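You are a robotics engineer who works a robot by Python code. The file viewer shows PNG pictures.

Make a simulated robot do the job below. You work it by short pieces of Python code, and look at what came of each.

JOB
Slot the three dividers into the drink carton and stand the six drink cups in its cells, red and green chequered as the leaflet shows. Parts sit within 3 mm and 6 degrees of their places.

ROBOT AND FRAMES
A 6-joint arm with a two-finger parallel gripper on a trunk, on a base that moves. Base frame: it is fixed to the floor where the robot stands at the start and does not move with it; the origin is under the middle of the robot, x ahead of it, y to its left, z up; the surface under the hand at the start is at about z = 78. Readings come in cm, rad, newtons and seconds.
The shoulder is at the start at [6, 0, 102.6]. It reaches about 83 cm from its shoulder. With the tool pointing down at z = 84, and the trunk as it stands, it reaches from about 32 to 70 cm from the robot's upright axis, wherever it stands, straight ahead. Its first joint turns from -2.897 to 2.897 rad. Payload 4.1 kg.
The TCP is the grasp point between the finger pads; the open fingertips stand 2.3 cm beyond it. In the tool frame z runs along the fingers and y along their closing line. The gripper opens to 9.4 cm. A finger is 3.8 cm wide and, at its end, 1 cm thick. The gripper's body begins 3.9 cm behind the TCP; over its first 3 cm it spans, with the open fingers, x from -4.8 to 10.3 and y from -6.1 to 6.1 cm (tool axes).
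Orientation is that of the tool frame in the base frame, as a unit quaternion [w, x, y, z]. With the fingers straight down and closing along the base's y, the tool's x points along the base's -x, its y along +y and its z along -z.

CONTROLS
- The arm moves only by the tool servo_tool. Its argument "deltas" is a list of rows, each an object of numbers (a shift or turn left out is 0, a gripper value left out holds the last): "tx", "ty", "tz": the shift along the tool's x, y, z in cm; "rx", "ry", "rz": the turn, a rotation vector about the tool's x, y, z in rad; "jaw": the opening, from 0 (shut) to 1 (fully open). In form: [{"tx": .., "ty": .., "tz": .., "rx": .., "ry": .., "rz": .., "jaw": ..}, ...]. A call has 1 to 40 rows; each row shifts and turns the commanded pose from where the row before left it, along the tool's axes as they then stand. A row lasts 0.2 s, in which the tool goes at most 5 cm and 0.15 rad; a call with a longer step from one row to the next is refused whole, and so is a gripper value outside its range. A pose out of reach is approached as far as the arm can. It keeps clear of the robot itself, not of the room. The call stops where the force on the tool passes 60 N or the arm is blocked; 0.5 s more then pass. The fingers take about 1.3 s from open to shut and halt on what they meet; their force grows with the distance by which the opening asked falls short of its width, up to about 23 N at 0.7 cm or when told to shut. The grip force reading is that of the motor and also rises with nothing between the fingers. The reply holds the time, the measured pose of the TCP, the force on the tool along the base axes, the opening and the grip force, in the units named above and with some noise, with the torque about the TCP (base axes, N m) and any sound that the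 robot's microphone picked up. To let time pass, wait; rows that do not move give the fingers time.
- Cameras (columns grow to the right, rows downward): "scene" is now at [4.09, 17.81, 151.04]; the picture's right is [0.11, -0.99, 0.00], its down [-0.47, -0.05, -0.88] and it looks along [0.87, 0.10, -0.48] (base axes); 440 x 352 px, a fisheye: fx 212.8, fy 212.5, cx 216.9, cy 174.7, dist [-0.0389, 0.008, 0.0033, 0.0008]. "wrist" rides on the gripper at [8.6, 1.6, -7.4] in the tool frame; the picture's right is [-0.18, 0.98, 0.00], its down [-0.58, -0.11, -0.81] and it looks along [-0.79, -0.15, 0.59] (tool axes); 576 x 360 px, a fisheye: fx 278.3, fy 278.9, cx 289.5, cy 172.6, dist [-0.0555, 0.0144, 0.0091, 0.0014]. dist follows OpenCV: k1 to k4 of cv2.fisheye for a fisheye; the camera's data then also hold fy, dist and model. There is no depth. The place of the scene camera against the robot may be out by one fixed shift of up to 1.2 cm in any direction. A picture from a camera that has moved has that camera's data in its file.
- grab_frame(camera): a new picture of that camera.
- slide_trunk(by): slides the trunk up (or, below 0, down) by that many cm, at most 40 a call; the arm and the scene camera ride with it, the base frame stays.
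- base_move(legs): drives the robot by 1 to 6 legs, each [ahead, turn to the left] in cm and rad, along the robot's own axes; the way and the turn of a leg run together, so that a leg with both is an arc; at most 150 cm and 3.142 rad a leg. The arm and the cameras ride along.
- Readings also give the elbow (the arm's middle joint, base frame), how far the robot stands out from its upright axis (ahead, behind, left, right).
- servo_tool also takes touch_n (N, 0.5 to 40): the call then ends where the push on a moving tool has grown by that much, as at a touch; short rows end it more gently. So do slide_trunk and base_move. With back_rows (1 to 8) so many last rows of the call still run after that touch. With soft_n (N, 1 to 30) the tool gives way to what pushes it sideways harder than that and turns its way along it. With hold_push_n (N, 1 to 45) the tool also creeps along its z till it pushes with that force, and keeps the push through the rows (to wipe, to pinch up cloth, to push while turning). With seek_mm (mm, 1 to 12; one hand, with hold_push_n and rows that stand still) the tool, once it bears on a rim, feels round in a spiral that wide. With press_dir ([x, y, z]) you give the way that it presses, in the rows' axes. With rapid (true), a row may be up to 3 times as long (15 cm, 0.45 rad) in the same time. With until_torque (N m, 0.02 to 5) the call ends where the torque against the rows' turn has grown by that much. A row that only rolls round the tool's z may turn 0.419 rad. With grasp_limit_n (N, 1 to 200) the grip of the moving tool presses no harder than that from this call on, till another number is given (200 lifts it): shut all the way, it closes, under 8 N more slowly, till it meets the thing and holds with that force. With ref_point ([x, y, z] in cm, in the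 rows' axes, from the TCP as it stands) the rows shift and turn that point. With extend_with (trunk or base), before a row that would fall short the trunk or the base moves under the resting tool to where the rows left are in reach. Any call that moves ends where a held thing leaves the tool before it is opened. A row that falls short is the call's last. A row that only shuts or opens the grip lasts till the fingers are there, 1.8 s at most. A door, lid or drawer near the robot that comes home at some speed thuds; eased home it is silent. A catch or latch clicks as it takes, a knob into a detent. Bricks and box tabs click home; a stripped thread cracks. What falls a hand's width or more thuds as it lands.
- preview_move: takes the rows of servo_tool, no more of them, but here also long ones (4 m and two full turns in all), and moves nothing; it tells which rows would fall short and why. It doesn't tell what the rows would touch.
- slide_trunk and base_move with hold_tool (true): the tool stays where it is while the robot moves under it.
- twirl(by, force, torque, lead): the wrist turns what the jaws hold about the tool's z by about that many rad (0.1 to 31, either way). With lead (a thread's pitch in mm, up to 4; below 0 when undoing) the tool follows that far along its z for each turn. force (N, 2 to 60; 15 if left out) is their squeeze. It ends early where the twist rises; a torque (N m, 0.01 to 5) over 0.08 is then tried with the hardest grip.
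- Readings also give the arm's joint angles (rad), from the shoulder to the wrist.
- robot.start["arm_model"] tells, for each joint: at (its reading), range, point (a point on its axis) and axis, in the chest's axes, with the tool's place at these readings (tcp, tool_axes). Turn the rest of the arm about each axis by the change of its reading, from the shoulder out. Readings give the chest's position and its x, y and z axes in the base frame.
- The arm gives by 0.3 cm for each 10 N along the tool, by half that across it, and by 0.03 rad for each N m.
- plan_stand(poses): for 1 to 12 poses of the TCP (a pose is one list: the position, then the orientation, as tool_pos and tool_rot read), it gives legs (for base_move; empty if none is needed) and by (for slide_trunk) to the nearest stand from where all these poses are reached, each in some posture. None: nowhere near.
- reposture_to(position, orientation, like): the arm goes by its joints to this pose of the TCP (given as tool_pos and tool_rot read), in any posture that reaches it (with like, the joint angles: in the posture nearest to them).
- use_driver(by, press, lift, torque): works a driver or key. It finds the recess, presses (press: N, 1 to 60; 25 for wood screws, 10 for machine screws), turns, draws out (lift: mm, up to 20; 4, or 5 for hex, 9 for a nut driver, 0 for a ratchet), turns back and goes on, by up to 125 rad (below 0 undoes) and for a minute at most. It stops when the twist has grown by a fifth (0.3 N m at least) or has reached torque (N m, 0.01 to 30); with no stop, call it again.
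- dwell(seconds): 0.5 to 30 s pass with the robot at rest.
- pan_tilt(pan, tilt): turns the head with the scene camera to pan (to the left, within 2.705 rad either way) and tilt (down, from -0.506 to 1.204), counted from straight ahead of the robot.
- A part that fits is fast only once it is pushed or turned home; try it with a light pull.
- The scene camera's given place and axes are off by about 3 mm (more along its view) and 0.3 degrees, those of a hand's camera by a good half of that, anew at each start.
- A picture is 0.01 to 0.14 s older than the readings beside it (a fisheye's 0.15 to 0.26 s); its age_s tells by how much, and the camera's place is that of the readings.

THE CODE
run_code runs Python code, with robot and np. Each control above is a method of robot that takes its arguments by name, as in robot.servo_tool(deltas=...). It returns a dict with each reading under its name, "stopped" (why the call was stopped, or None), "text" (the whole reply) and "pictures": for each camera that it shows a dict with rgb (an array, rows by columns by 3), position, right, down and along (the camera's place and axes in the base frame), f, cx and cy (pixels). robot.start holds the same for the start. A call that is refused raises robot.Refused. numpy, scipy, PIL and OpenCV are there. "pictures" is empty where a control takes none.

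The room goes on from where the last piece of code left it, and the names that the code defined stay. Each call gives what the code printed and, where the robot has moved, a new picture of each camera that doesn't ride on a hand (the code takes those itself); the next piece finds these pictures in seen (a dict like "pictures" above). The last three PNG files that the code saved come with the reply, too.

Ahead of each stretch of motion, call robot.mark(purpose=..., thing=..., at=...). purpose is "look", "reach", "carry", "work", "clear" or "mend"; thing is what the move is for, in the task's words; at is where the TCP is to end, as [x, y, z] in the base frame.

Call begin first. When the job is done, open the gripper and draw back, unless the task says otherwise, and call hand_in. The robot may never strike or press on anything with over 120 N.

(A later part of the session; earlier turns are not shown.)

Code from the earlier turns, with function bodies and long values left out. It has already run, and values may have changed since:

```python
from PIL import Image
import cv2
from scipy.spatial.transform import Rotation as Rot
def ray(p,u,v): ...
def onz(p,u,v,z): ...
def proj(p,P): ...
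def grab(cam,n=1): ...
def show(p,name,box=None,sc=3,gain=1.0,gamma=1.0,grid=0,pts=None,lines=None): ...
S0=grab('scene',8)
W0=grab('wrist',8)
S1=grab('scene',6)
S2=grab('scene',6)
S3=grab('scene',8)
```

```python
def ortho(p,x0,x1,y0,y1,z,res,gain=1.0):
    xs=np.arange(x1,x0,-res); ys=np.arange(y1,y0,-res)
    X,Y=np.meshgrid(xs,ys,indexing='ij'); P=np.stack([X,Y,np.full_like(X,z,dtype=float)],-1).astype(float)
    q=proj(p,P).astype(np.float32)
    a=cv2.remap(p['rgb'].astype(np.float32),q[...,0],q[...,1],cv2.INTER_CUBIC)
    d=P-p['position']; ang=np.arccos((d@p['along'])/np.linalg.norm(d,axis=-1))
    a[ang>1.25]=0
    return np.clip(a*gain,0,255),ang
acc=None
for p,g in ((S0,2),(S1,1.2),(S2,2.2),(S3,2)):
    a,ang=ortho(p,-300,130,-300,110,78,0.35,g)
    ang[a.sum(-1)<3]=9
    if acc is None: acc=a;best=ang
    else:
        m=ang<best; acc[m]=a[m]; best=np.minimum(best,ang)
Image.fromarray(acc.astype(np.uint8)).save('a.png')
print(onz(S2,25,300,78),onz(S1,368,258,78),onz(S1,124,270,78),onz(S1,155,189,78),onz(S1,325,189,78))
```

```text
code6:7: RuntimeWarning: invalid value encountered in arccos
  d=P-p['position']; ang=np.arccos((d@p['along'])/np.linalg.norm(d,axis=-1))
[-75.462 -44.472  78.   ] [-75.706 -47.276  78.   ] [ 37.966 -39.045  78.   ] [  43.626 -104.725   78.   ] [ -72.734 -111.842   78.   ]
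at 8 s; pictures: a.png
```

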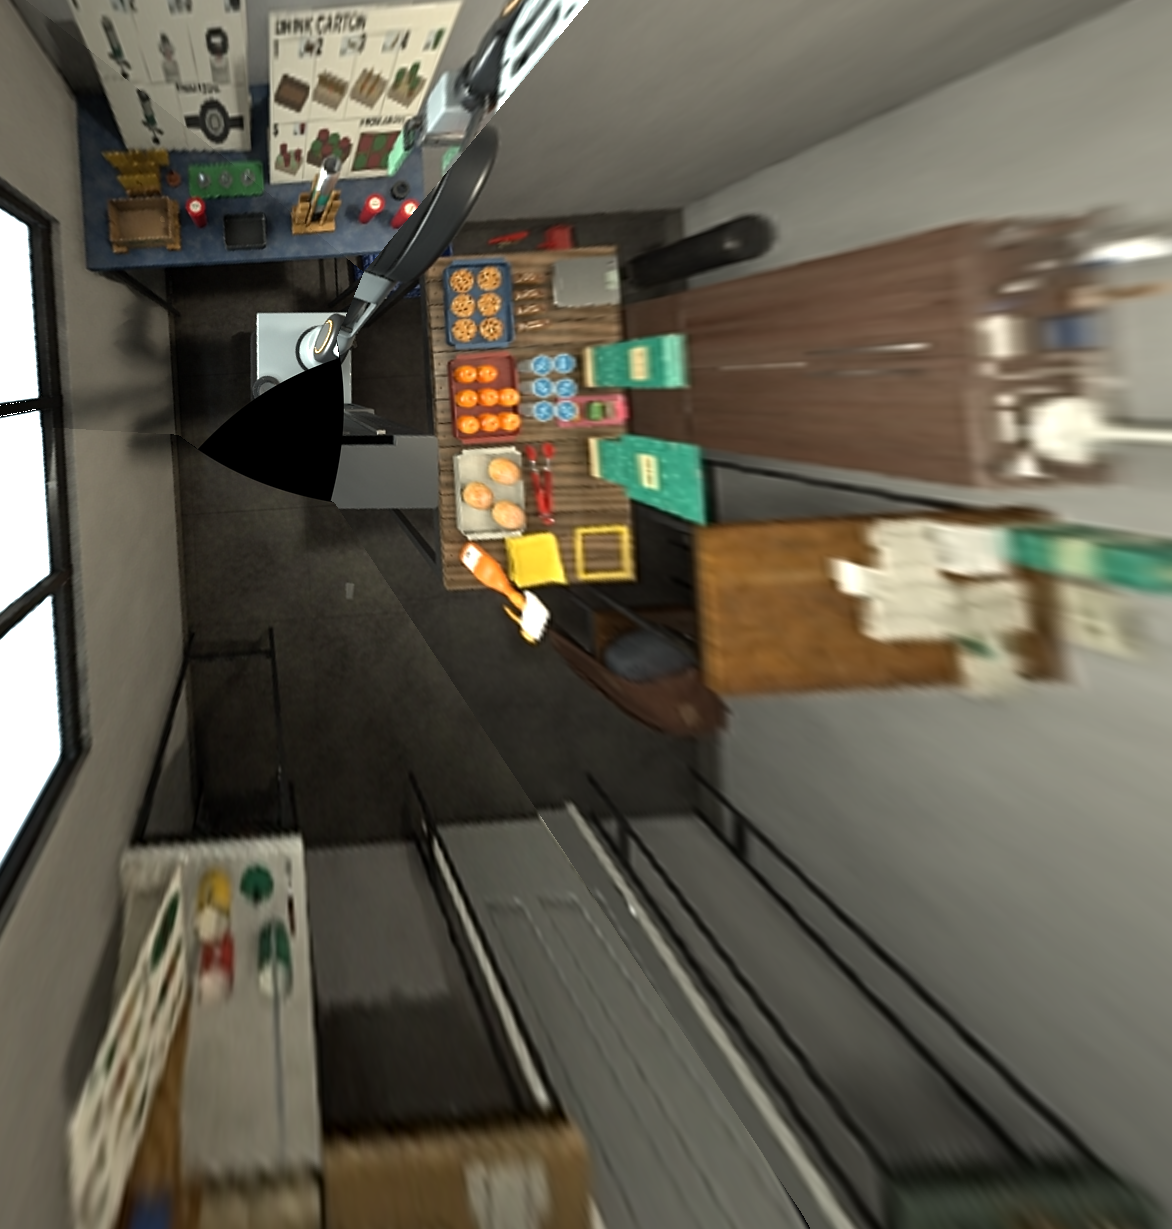

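```python
S3=grab('scene',24); W0=grab('wrist',16)
show(S3,'a.png',(195,70,345,205),sc=9,gain=3,gamma=0.7,grid=10)
show(W0,'b.png',(330,0,576,260),sc=5,gain=1.6,gamma=0.8,grid=20)
show(S1,'c.png',(0,170,180,352),sc=6,gain=1.6,gamma=0.8,grid=20)
```

```text
at 8 s; pictures: a.png, b.png, c.png
```

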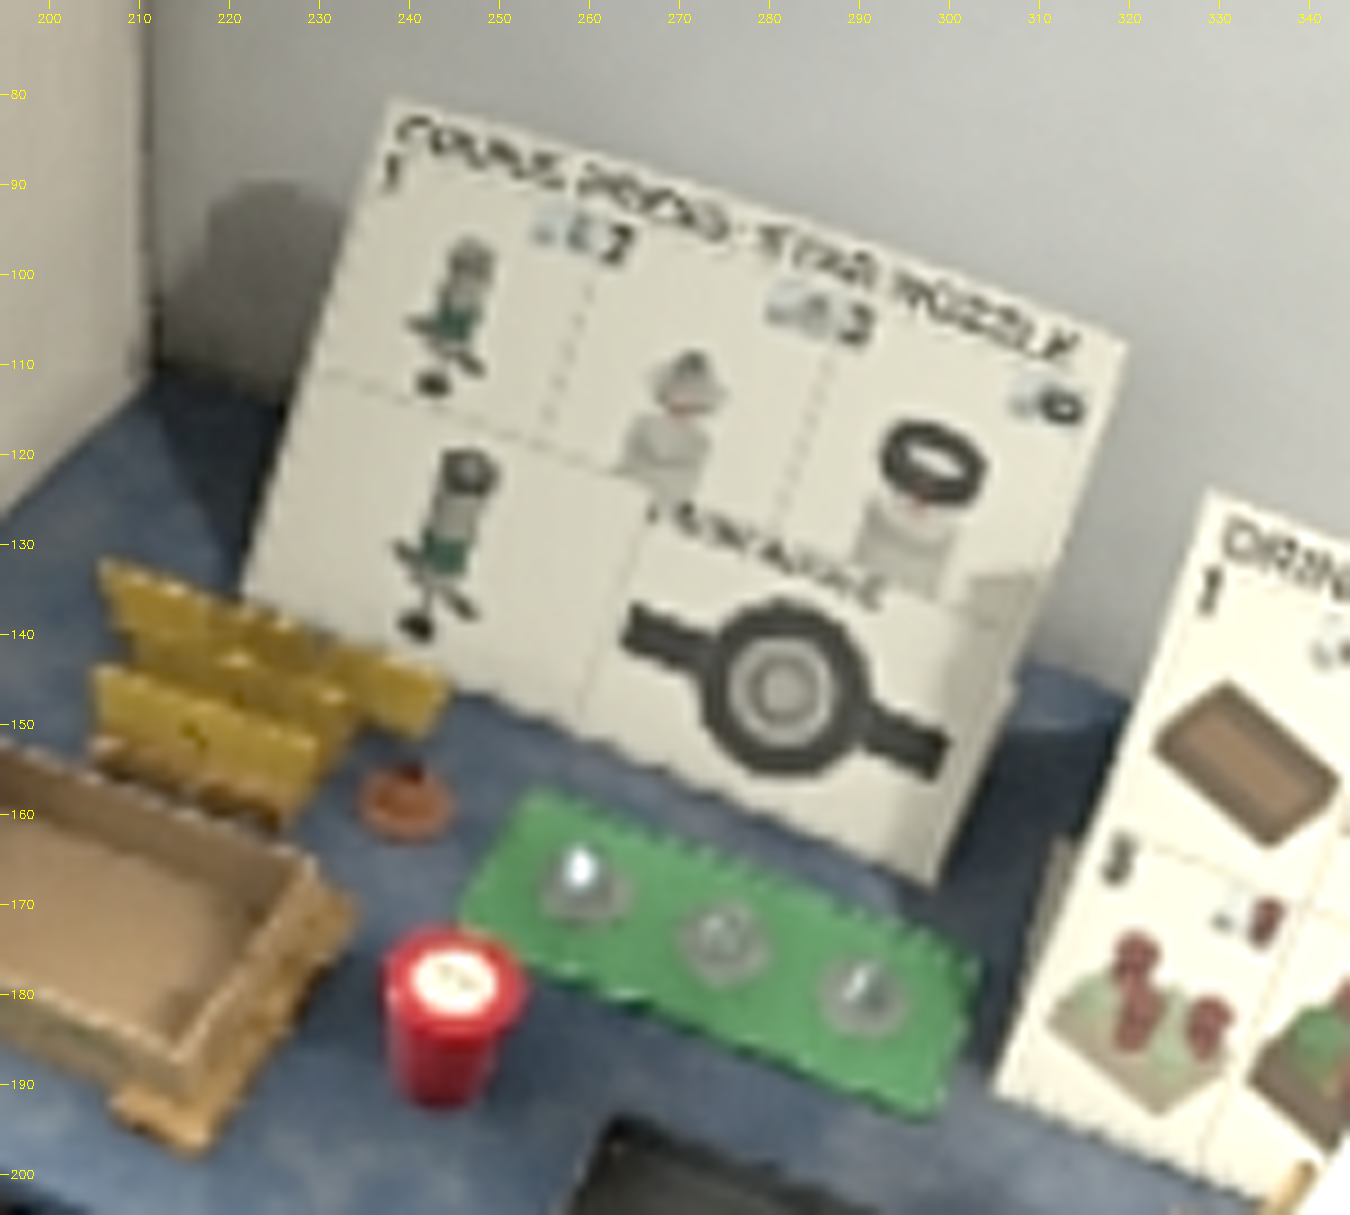

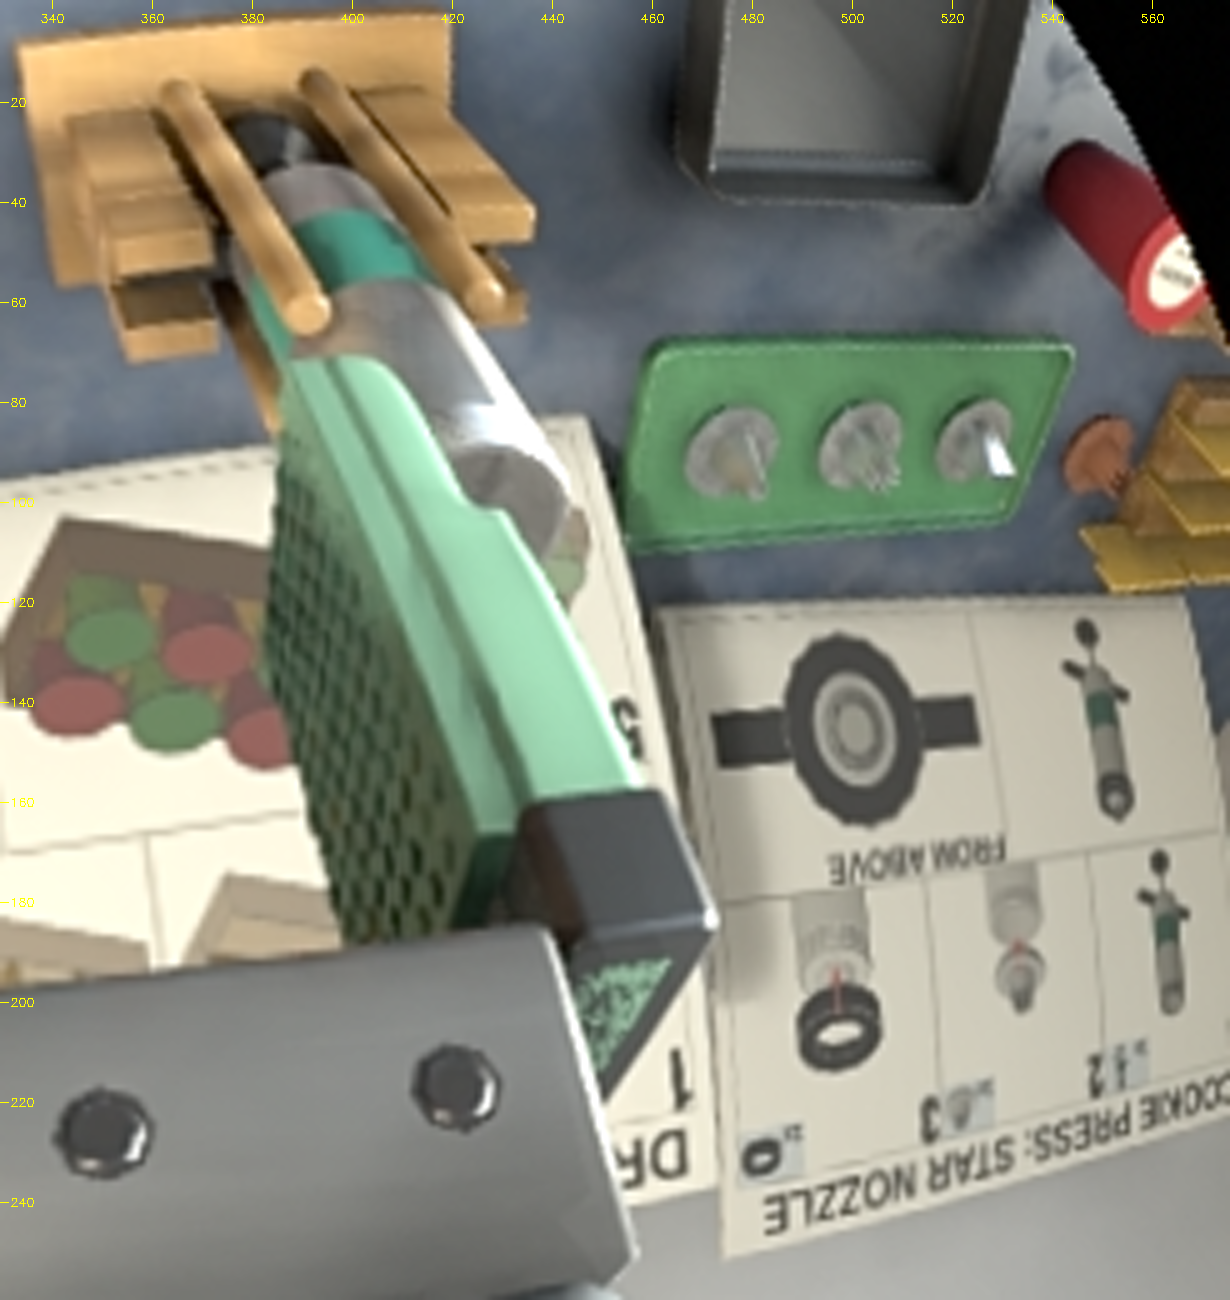

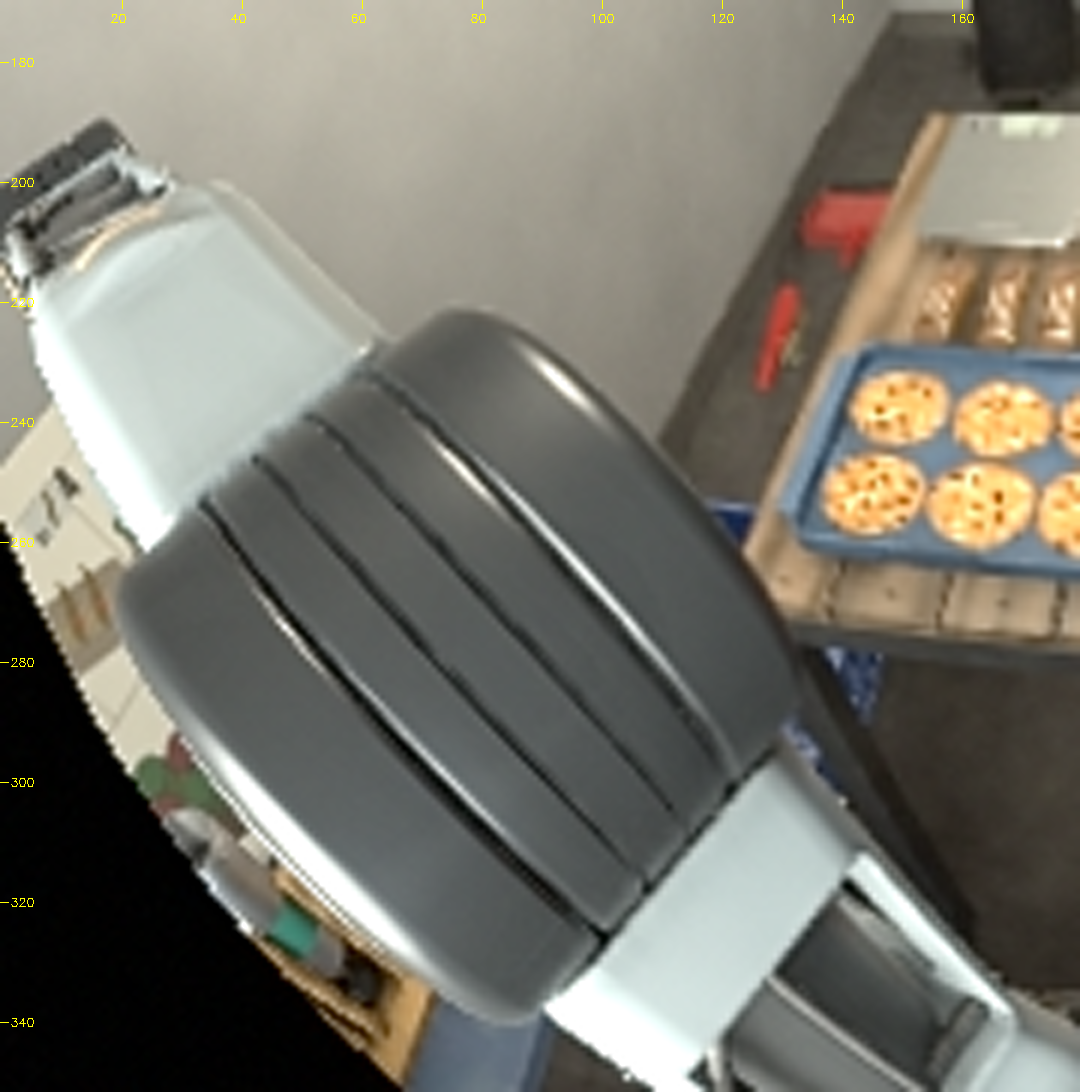

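```python
def tri(obs):
    A=np.zeros((3,3));b=np.zeros(3)
    for p,u,v in obs:
        d=ray(p,u,v); d/=np.linalg.norm(d); M=np.eye(3)-np.outer(d,d); A+=M; b+=M@p['position']
    P=np.linalg.solve(A,b)
    return P,[np.round(proj(p,P)-[u,v],2).tolist() for p,u,v in obs]
print('red2 top',tri([(S0,318.5,266),(W0,269,61.5)]))
print('red3 top',tri([(S0,342.7,267.5),(W0,195.5,67.5)]))
print('press top',tri([(S0,284,245),(W0,430,100)]))
print('table corner',tri([(S0,362,290),(W0,137,25)]))
print('leaflet corner',tri([(S0,238,254.5),(W0,447,83)]))
print('cookie leaflet tr',tri([(S0,229,172),(W0,475,251)]))
for z in (86.5,84,80): print('plate',onz(S3,250,279.5,z),onz(S3,215,336,z),onz(S3,330,313,z))
print('edge',onz(S3,148,177.5,78),onz(S3,260,232,78),onz(S3,394,279,78))
print('leg',onz(S3,181,242,0))
a,_=ortho(S3,30,105,-45,90,78,0.1,2.2); Image.fromarray(a.astype(np.uint8)).save('a.png')
show(S3,'b.png',(170,230,400,352),sc=6,gain=4,gamma=0.7,grid=20)
```

```text
red2 top (array([ 52.865, -17.338,  85.136]), [[0.82, 1.58], [3.2, 4.18]])
red3 top (array([ 48.818, -26.176,  88.783]), [[1.27, 0.7], [4.27, 1.63]])
press top (array([52.013,  0.808, 98.587]), [[-0.02, 2.65], [1.34, 8.38]])
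table corner (array([ 40.998, -36.301,  82.085]), [[0.05, -0.02], [0.18, -0.04]])
leaflet corner (array([65.479, 15.505, 77.489]), [[0.0, 1.08], [0.45, 2.4]])
cookie leaflet tr (array([ 93.037,  22.445, 103.999]), [[-0.33, 0.62], [-0.46, 1.32]])
plate [17.885 20.181 86.5  ] [-1.734 19.858 86.5  ] [18.233 -7.677 86.5  ]
plate [18.562 20.141 84.   ] [-1.86  19.804 84.   ] [18.923 -8.856 84.   ]
plate [19.644 20.077 80.   ] [-2.06  19.719 80.   ] [ 20.028 -10.741  80.   ]
edge [35.8   78.657 78.   ] [37.945 25.236 78.   ] [ 42.971 -38.585  78.   ]
leg [40.242 76.781  0.   ]
at 8 s; pictures: a.png, b.png
```

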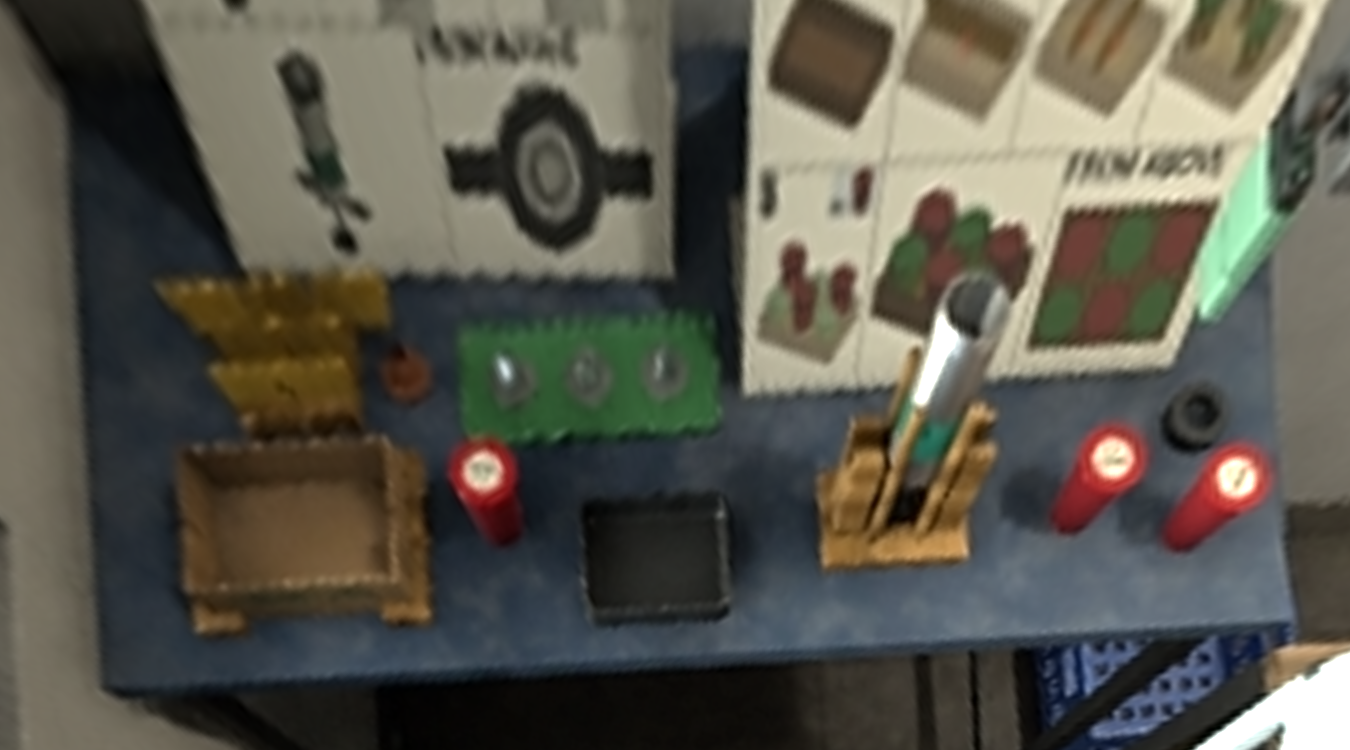

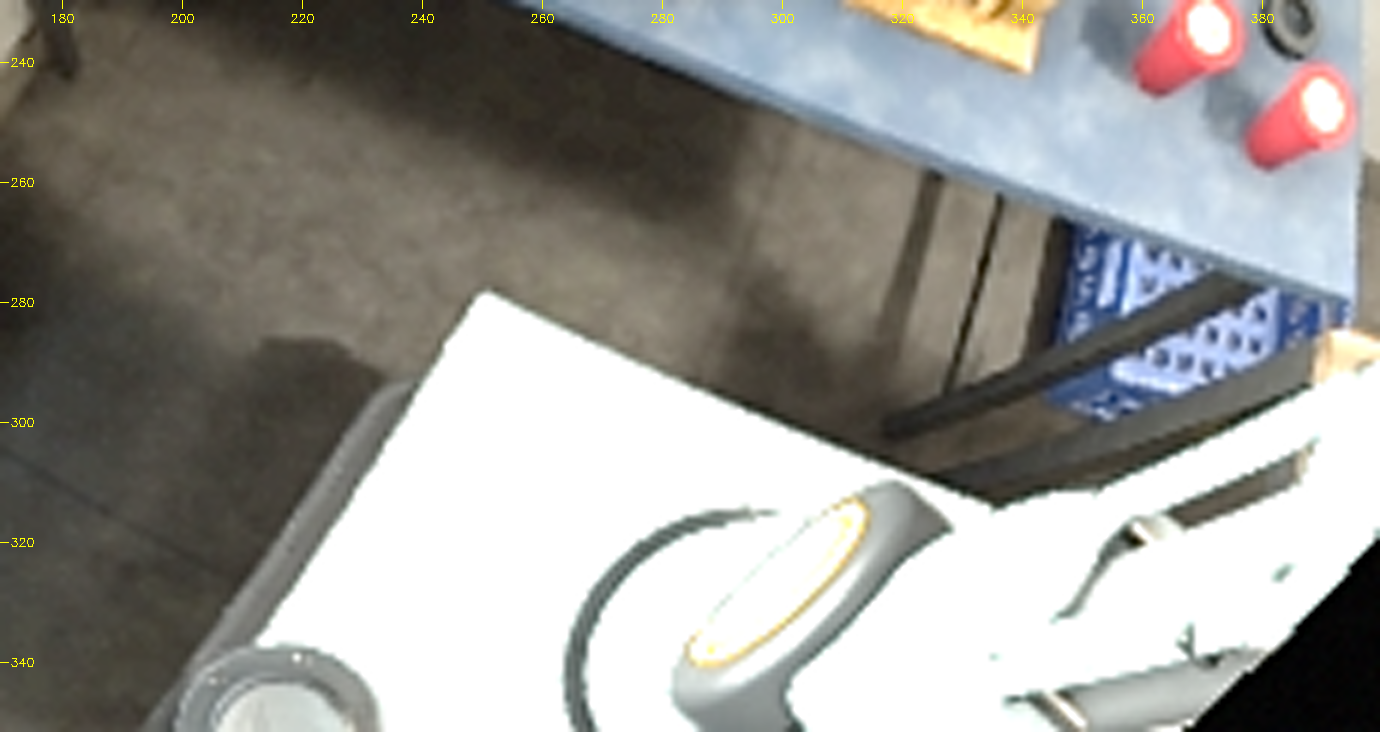

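```python
robot.mark(purpose='reach',thing='dividers and drink carton',at=[56.5,12.8,112])
r=robot.base_move(legs=[[0,1.35],[13.2,0],[13*(1.35-0.057),-(1.35-0.057)]])
print(r['text'])
S4=grab('scene',16); W1=grab('wrist',8)
show(S4,'a.png',(130,120,330,290),sc=7,gain=2,grid=10)
show(W1,'b.png',sc=2.5,gain=1.3,grid=20)
```

```text
time_s: 16.1
tool_pos: [56.52, 12.31, 112.02]
tool_rot: [0.0, -0.022, 1.0, 0.0]
force: [-0.1, 0.0, -0.1]
wrist_torque: [-0.01, -0.04, -0.02]
finger_gap: 9.39
finger_force: 0.0
joint angles: [0.344, -0.002, 0.0, 1.799, 0.0, 1.344, -0.344]
elbow: [24.64, 22.14, 133.66]
trunk travel left (down, up): [-45.6, 13.4]
robot x, y, heading: [14.95, 23.04, 0.038]
stands out: [45.8, 25.8, 30.7, 26.8]
chest position: [14.9, 22.94, 102.75]
chest axes: [[0.999, 0.0445, 0.0001], [-0.0445, 0.999, -0.0001], [-0.0002, 0.0001, 1.0]]
head pan, tilt: [0.552, 0.85]
at 16 s; pictures: scene, a.png, b.png
```

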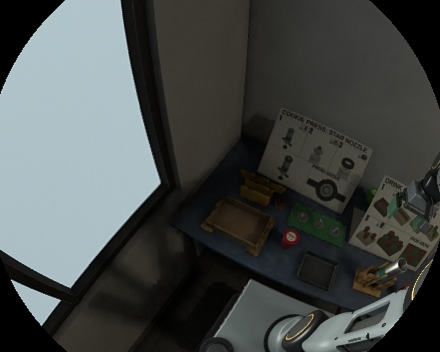

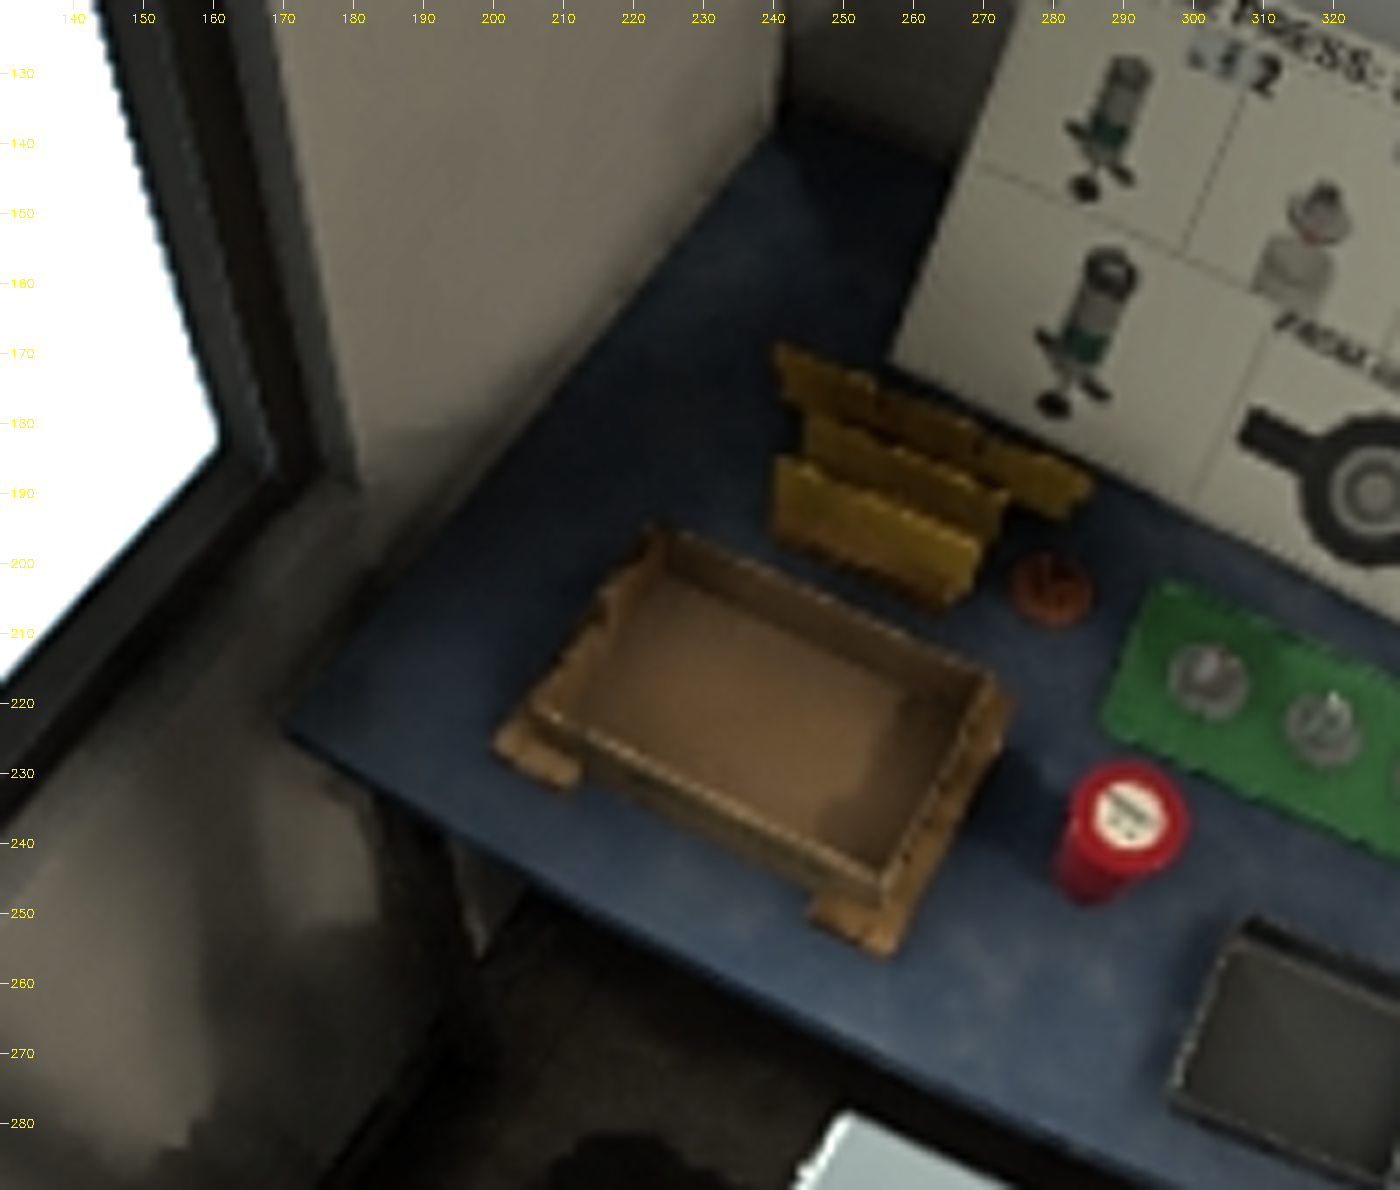

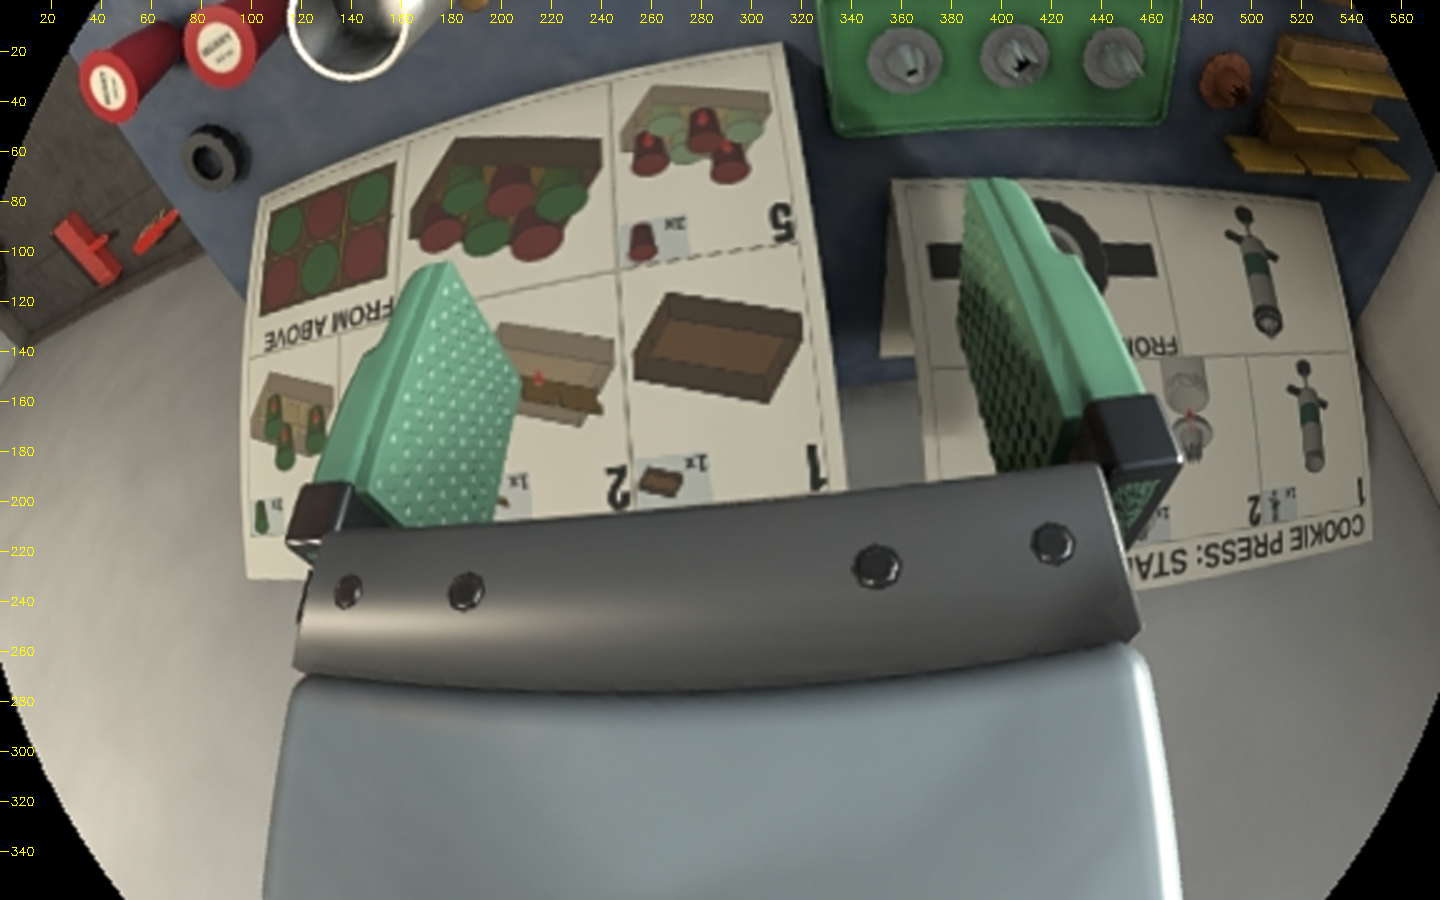

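```python
S4=grab('scene',30)
show(S4,'a.png',(335,160,420,240),sc=14,gain=2.5,gamma=0.8,grid=10)
for z in (78,82,87): print(onz(S4,370,194,z))
```

```text
[98.14   8.329 78.   ]
[93.385 10.385 82.   ]
[87.44  12.956 87.   ]
at 16 s; pictures: a.png
```

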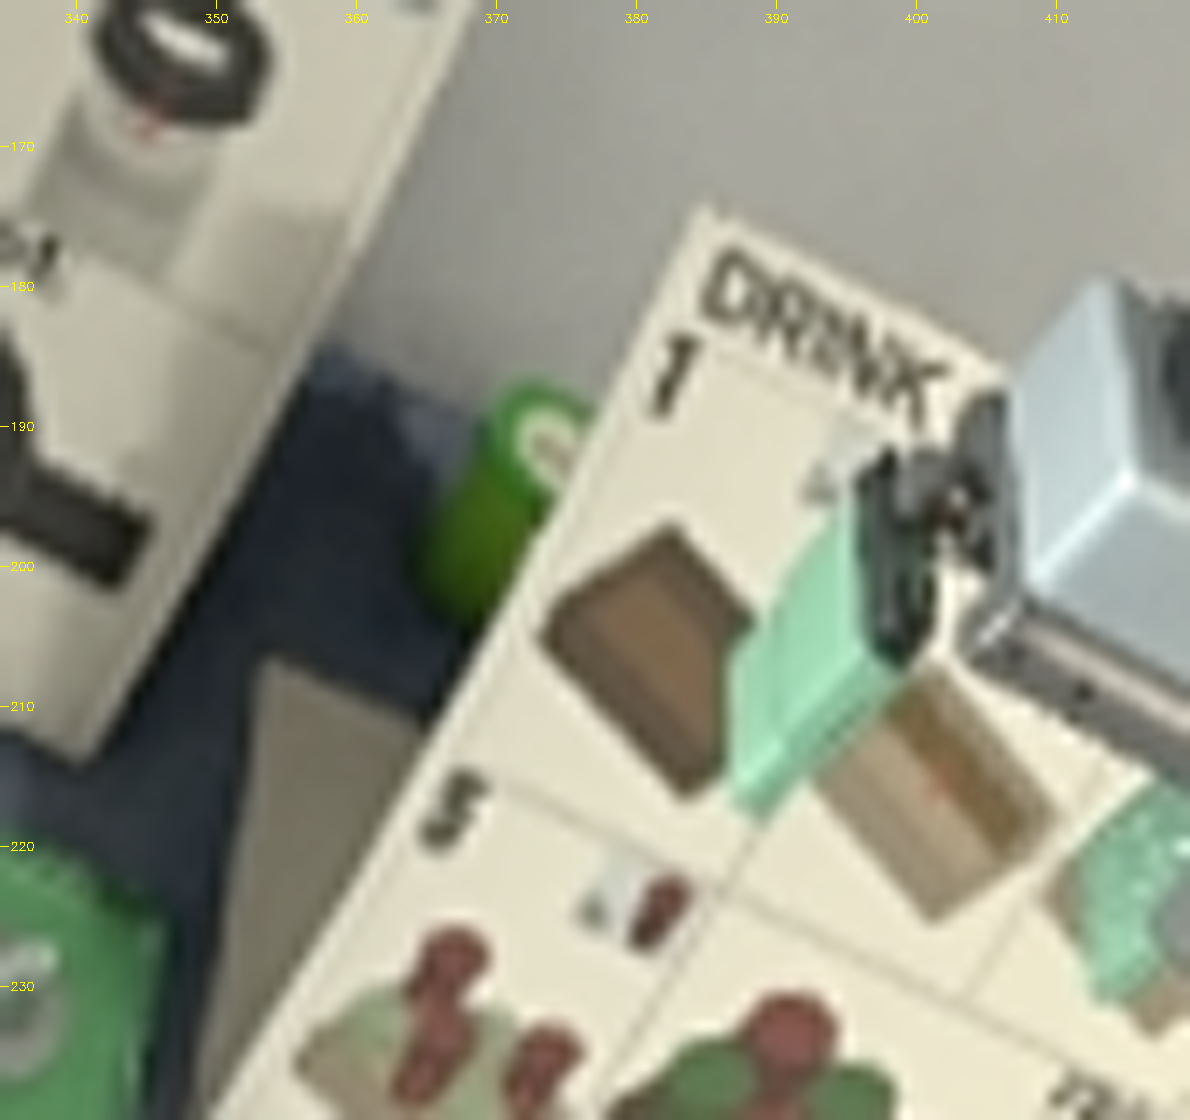

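```python
pairs=dict(cBL=((118.1,247.8),(222.4,194.5)),cBR=((158.0,253.0),(270.9,215.9)),cFR=((149.9,278.0),(255.9,245.9)),cFL=((107.2,269.1),(205.6,219.9)),
 LTL=((127.3,225.8),(239.8,168.5)),LTR=((167.6,229.1),(286.4,187.4)),F_TL=((129.3,237.6),(240.2,184.9)),F_TR=((156.6,240.5),(270.2,197.4)),M_TR=((159.1,234.9),(273.5,190.2)),
 red1=((175.7,262.5),(290.7,236.3)),tab=((86,281),(170.3,224.3)),leafTL=((240.5,185),(384.5,174)))
for k,(a,b) in pairs.items(): print(k,tri([(S0,*a),(S4,*b)]))
def Rq(q): return Rot.from_quat([q[1],q[2],q[3],q[0]]).as_matrix()
def qR(R):
    q=Rot.from_matrix(R).as_quat(); return [q[3],q[0],q[1],q[2]]
def Rdown(psi):
    c,s=np.cos(psi),np.sin(psi); return np.array([[-c,-s,0],[-s,c,0],[0,0,-1.]])
ST={'r':r}
CMD={'p':np.array(r['tool_pos']),'R':Rq(r['tool_rot'])}
def brief(r):
    R=Rq(r['tool_rot'])
    print('t',r['time_s'],'pos',r['tool_pos'],'psi %.2f'%np.degrees(np.arctan2(-R[1,0],-R[0,0])),'z',R[:,2],'F',r['force'],'T',r['wrist_torque'],'gap',r['finger_gap'],r['finger_force'],'stop',r['stopped'])
    print('   q',r['joint angles'],'elbow',r['elbow'],'chest',r['chest position'])
    for l in r['text'].split('\n'):
        if l.split(':')[0] not in r or l.split(':')[0] in('sound',): print('   >',l)
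def mkrows(p0,R0,wps,step=3.5,astep=0.13,jaw0=None,ease=True):
    """wps: list of (pos,R or None,jaw or None); smooth polyline, eased"""
    P=[np.array(p0,float)];RR=[R0];J=[jaw0]
    for w in wps:
        P.append(np.array(w[0],float));RR.append(RR[-1] if len(w)<2 or w[1] is None else w[1]);J.append(None if len(w)<3 else w[2])
    cost=[max(np.linalg.norm(P[i+1]-P[i])/step,Rot.from_matrix(RR[i].T@RR[i+1]).magnitude()/astep,1e-3) for i in range(len(P)-1)]
    cum=np.r_[0,np.cumsum(cost)]; tot=cum[-1]
    n=int(np.ceil(tot+(1.0 if ease and tot>1.5 else 0)))
    w=np.ones(n)
    if ease and n>2: w[0]=w[-1]=0.5
    ss=np.cumsum(w)/w.sum()*tot
    rows=[];p=P[0];R=R0
    for s in ss:
        i=min(np.searchsorted(cum,s-1e-9)-1,len(cost)-1); i=max(i,0); f=(s-cum[i])/cost[i]
        pn=P[i]+f*(P[i+1]-P[i]); Rn=RR[i]@Rot.from_rotvec(f*Rot.from_matrix(RR[i].T@RR[i+1]).as_rotvec()).as_matrix()
        t=R.T@(pn-p); rv=Rot.from_matrix(R.T@Rn).as_rotvec()
        row=dict(tx=float(t[0]),ty=float(t[1]),tz=float(t[2]),rx=float(rv[0]),ry=float(rv[1]),rz=float(rv[2]))
        if J[i+1] is not None: row['jaw']=float(J[i+1])
        rows.append(row);p=pn;R=Rn
    return rows,P[-1],RR[-1]
def cur():
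    r=ST['r']; return np.array(r['tool_pos']),Rq(r['tool_rot'])
def go(wps,step=3.5,astep=0.13,pre=None,post=None,frm='cmd',ease=True,**kw):
    p0,R0=(CMD['p'],CMD['R']) if frm=='cmd' else cur()
    rows,pe,Re=mkrows(p0,R0,wps,step,astep,ease=ease)
    rows=(pre or [])+rows+(post or [])
    r=robot.servo_tool(deltas=rows,**kw); ST['r']=r
    if r['stopped']: CMD['p'],CMD['R']=cur()
    else: CMD['p'],CMD['R']=pe,Re
    brief(r); return r
def prev(wps,step=3.5,astep=0.13):
    rows,_,_=mkrows(CMD['p'],CMD['R'],wps,step,astep); print(len(rows),robot.preview_move(deltas=rows)['text'])
D=np.radians
```

```text
cBL (array([56.781, 69.398, 81.202]), [[-0.4, 0.63], [0.73, -0.63]])
cBR (array([57.445, 49.032, 82.587]), [[-0.24, 0.48], [0.47, -0.48]])
cFR (array([44.021, 48.084, 82.873]), [[-0.17, 0.27], [0.31, -0.27]])
cFL (array([43.049, 67.591, 82.849]), [[-0.17, 0.22], [0.31, -0.23]])
LTL (array([70.483, 69.986, 83.235]), [[-0.1, 0.24], [0.21, -0.25]])
LTR (array([72.953, 49.241, 82.568]), [[-0.14, 0.38], [0.3, -0.38]])
F_TL (array([63.296, 65.584, 82.85 ]), [[-0.13, 0.26], [0.25, -0.27]])
F_TR (array([66.515, 53.175, 80.323]), [[-0.23, 0.51], [0.47, -0.51]])
M_TR (array([71.378, 53.703, 79.291]), [[-0.19, 0.46], [0.4, -0.45]])
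red1 (array([52.038, 39.349, 85.279]), [[-0.16, 0.32], [0.31, -0.32]])
tab (array([36.693, 79.814, 76.107]), [[-0.66, 0.58], [1.03, -0.54]])
leafTL (array([ 79.16 ,  16.714, 105.677]), [[-0.08, 0.43], [0.24, -0.41]])
at 16 s; pictures: none, as the robot has not moved
```

```python
robot.mark(purpose='reach',thing='long divider',at=[57,43,101])
r=go([([57,43,101],Rdown(D(92.5)),None)])
WA=grab('wrist',10)
show(WA,'a.png',sc=2.7,gain=1.3,grid=20)
print({k:v for k,v in WA.items() if k!='rgb'})
```

```text
t 19.2 pos [56.94, 42.81, 100.97] psi 92.43 z [ 0.    -0.003 -1.   ] F [-0.8, 0.1, -0.4] T [-0.02, 0.0, 0.02] gap 9.39 0.0 stop None
   q [-0.459, 0.209, 0.0, 1.881, -0.003, 1.052, -1.108] elbow [29.59, 27.98, 132.41] chest [14.91, 22.95, 102.75]
{'position': array([ 55.74,  34.24, 108.6 ]), 'right': array([-0.99 ,  0.142, -0.002]), 'down': array([0.083, 0.588, 0.804]), 'along': array([ 0.115,  0.796, -0.594]), 'f': 278.3, 'cx': 289.5, 'cy': 172.6, 'fy': 278.9, 'dist': array([-0.056,  0.014,  0.009,  0.001]), 'model': 'fisheye', 'age_s': 0.186}
at 19 s; pictures: scene, a.png
```

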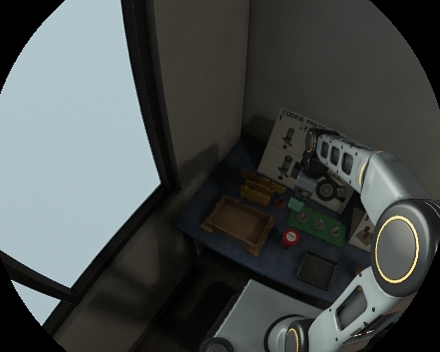

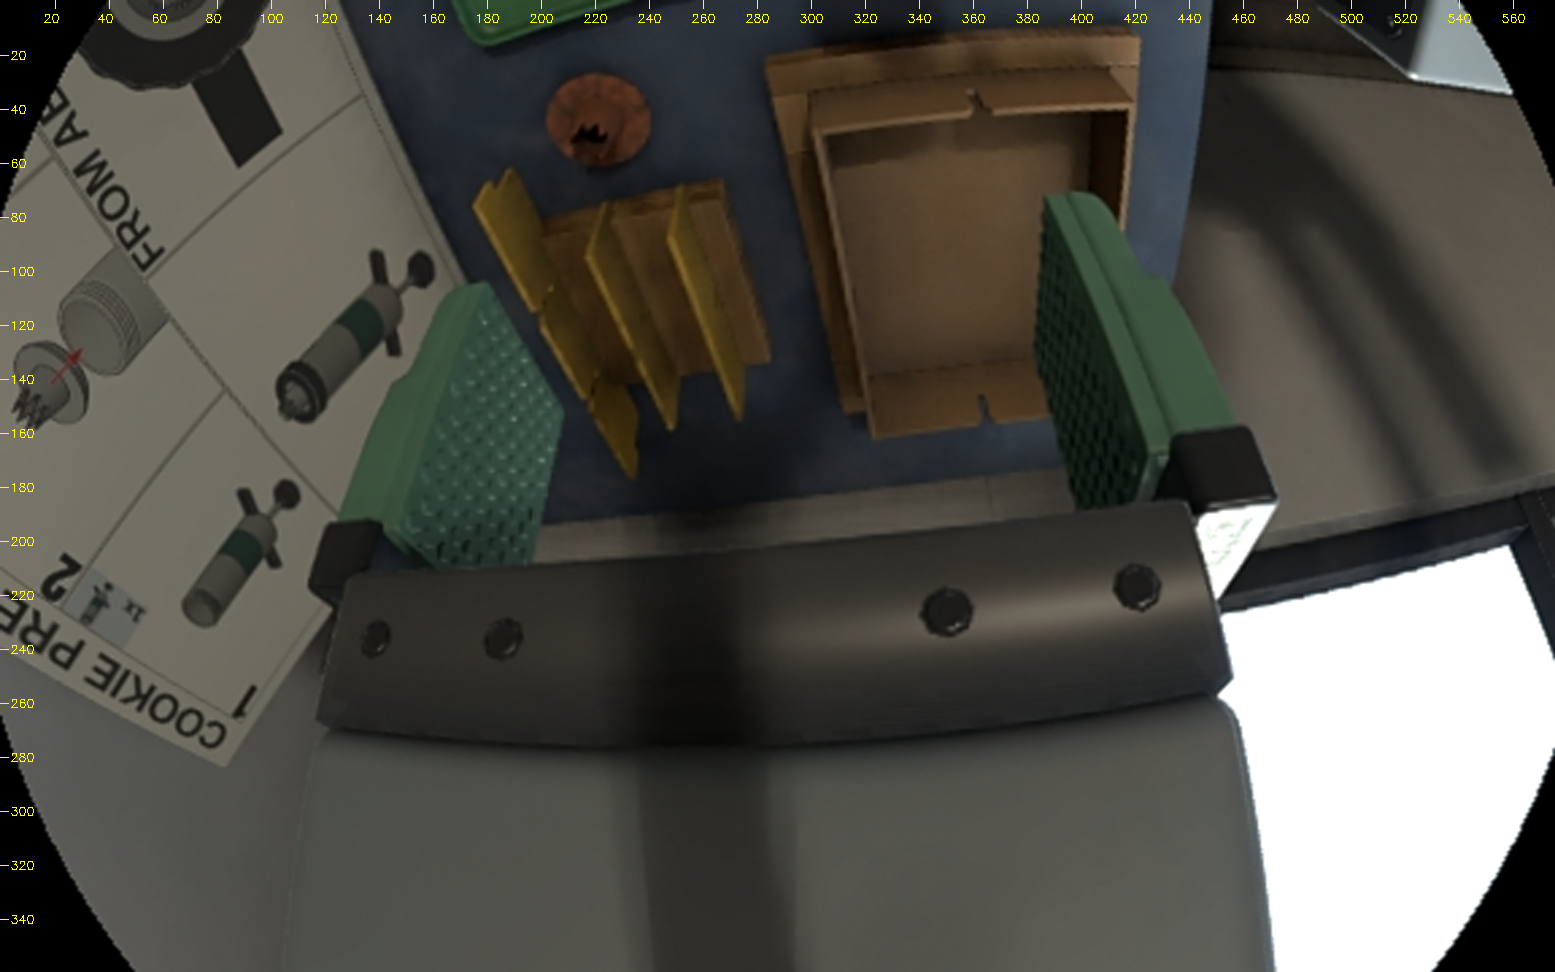

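```python
WA=grab('wrist',24)
show(WA,'a.png',(165,50,295,185),sc=9,gain=2.2,gamma=0.9,grid=10)
show(WA,'b.png',(275,0,435,170),sc=8,gain=2.0,gamma=0.9,grid=10)
```

```text
at 19 s; pictures: a.png, b.png
```

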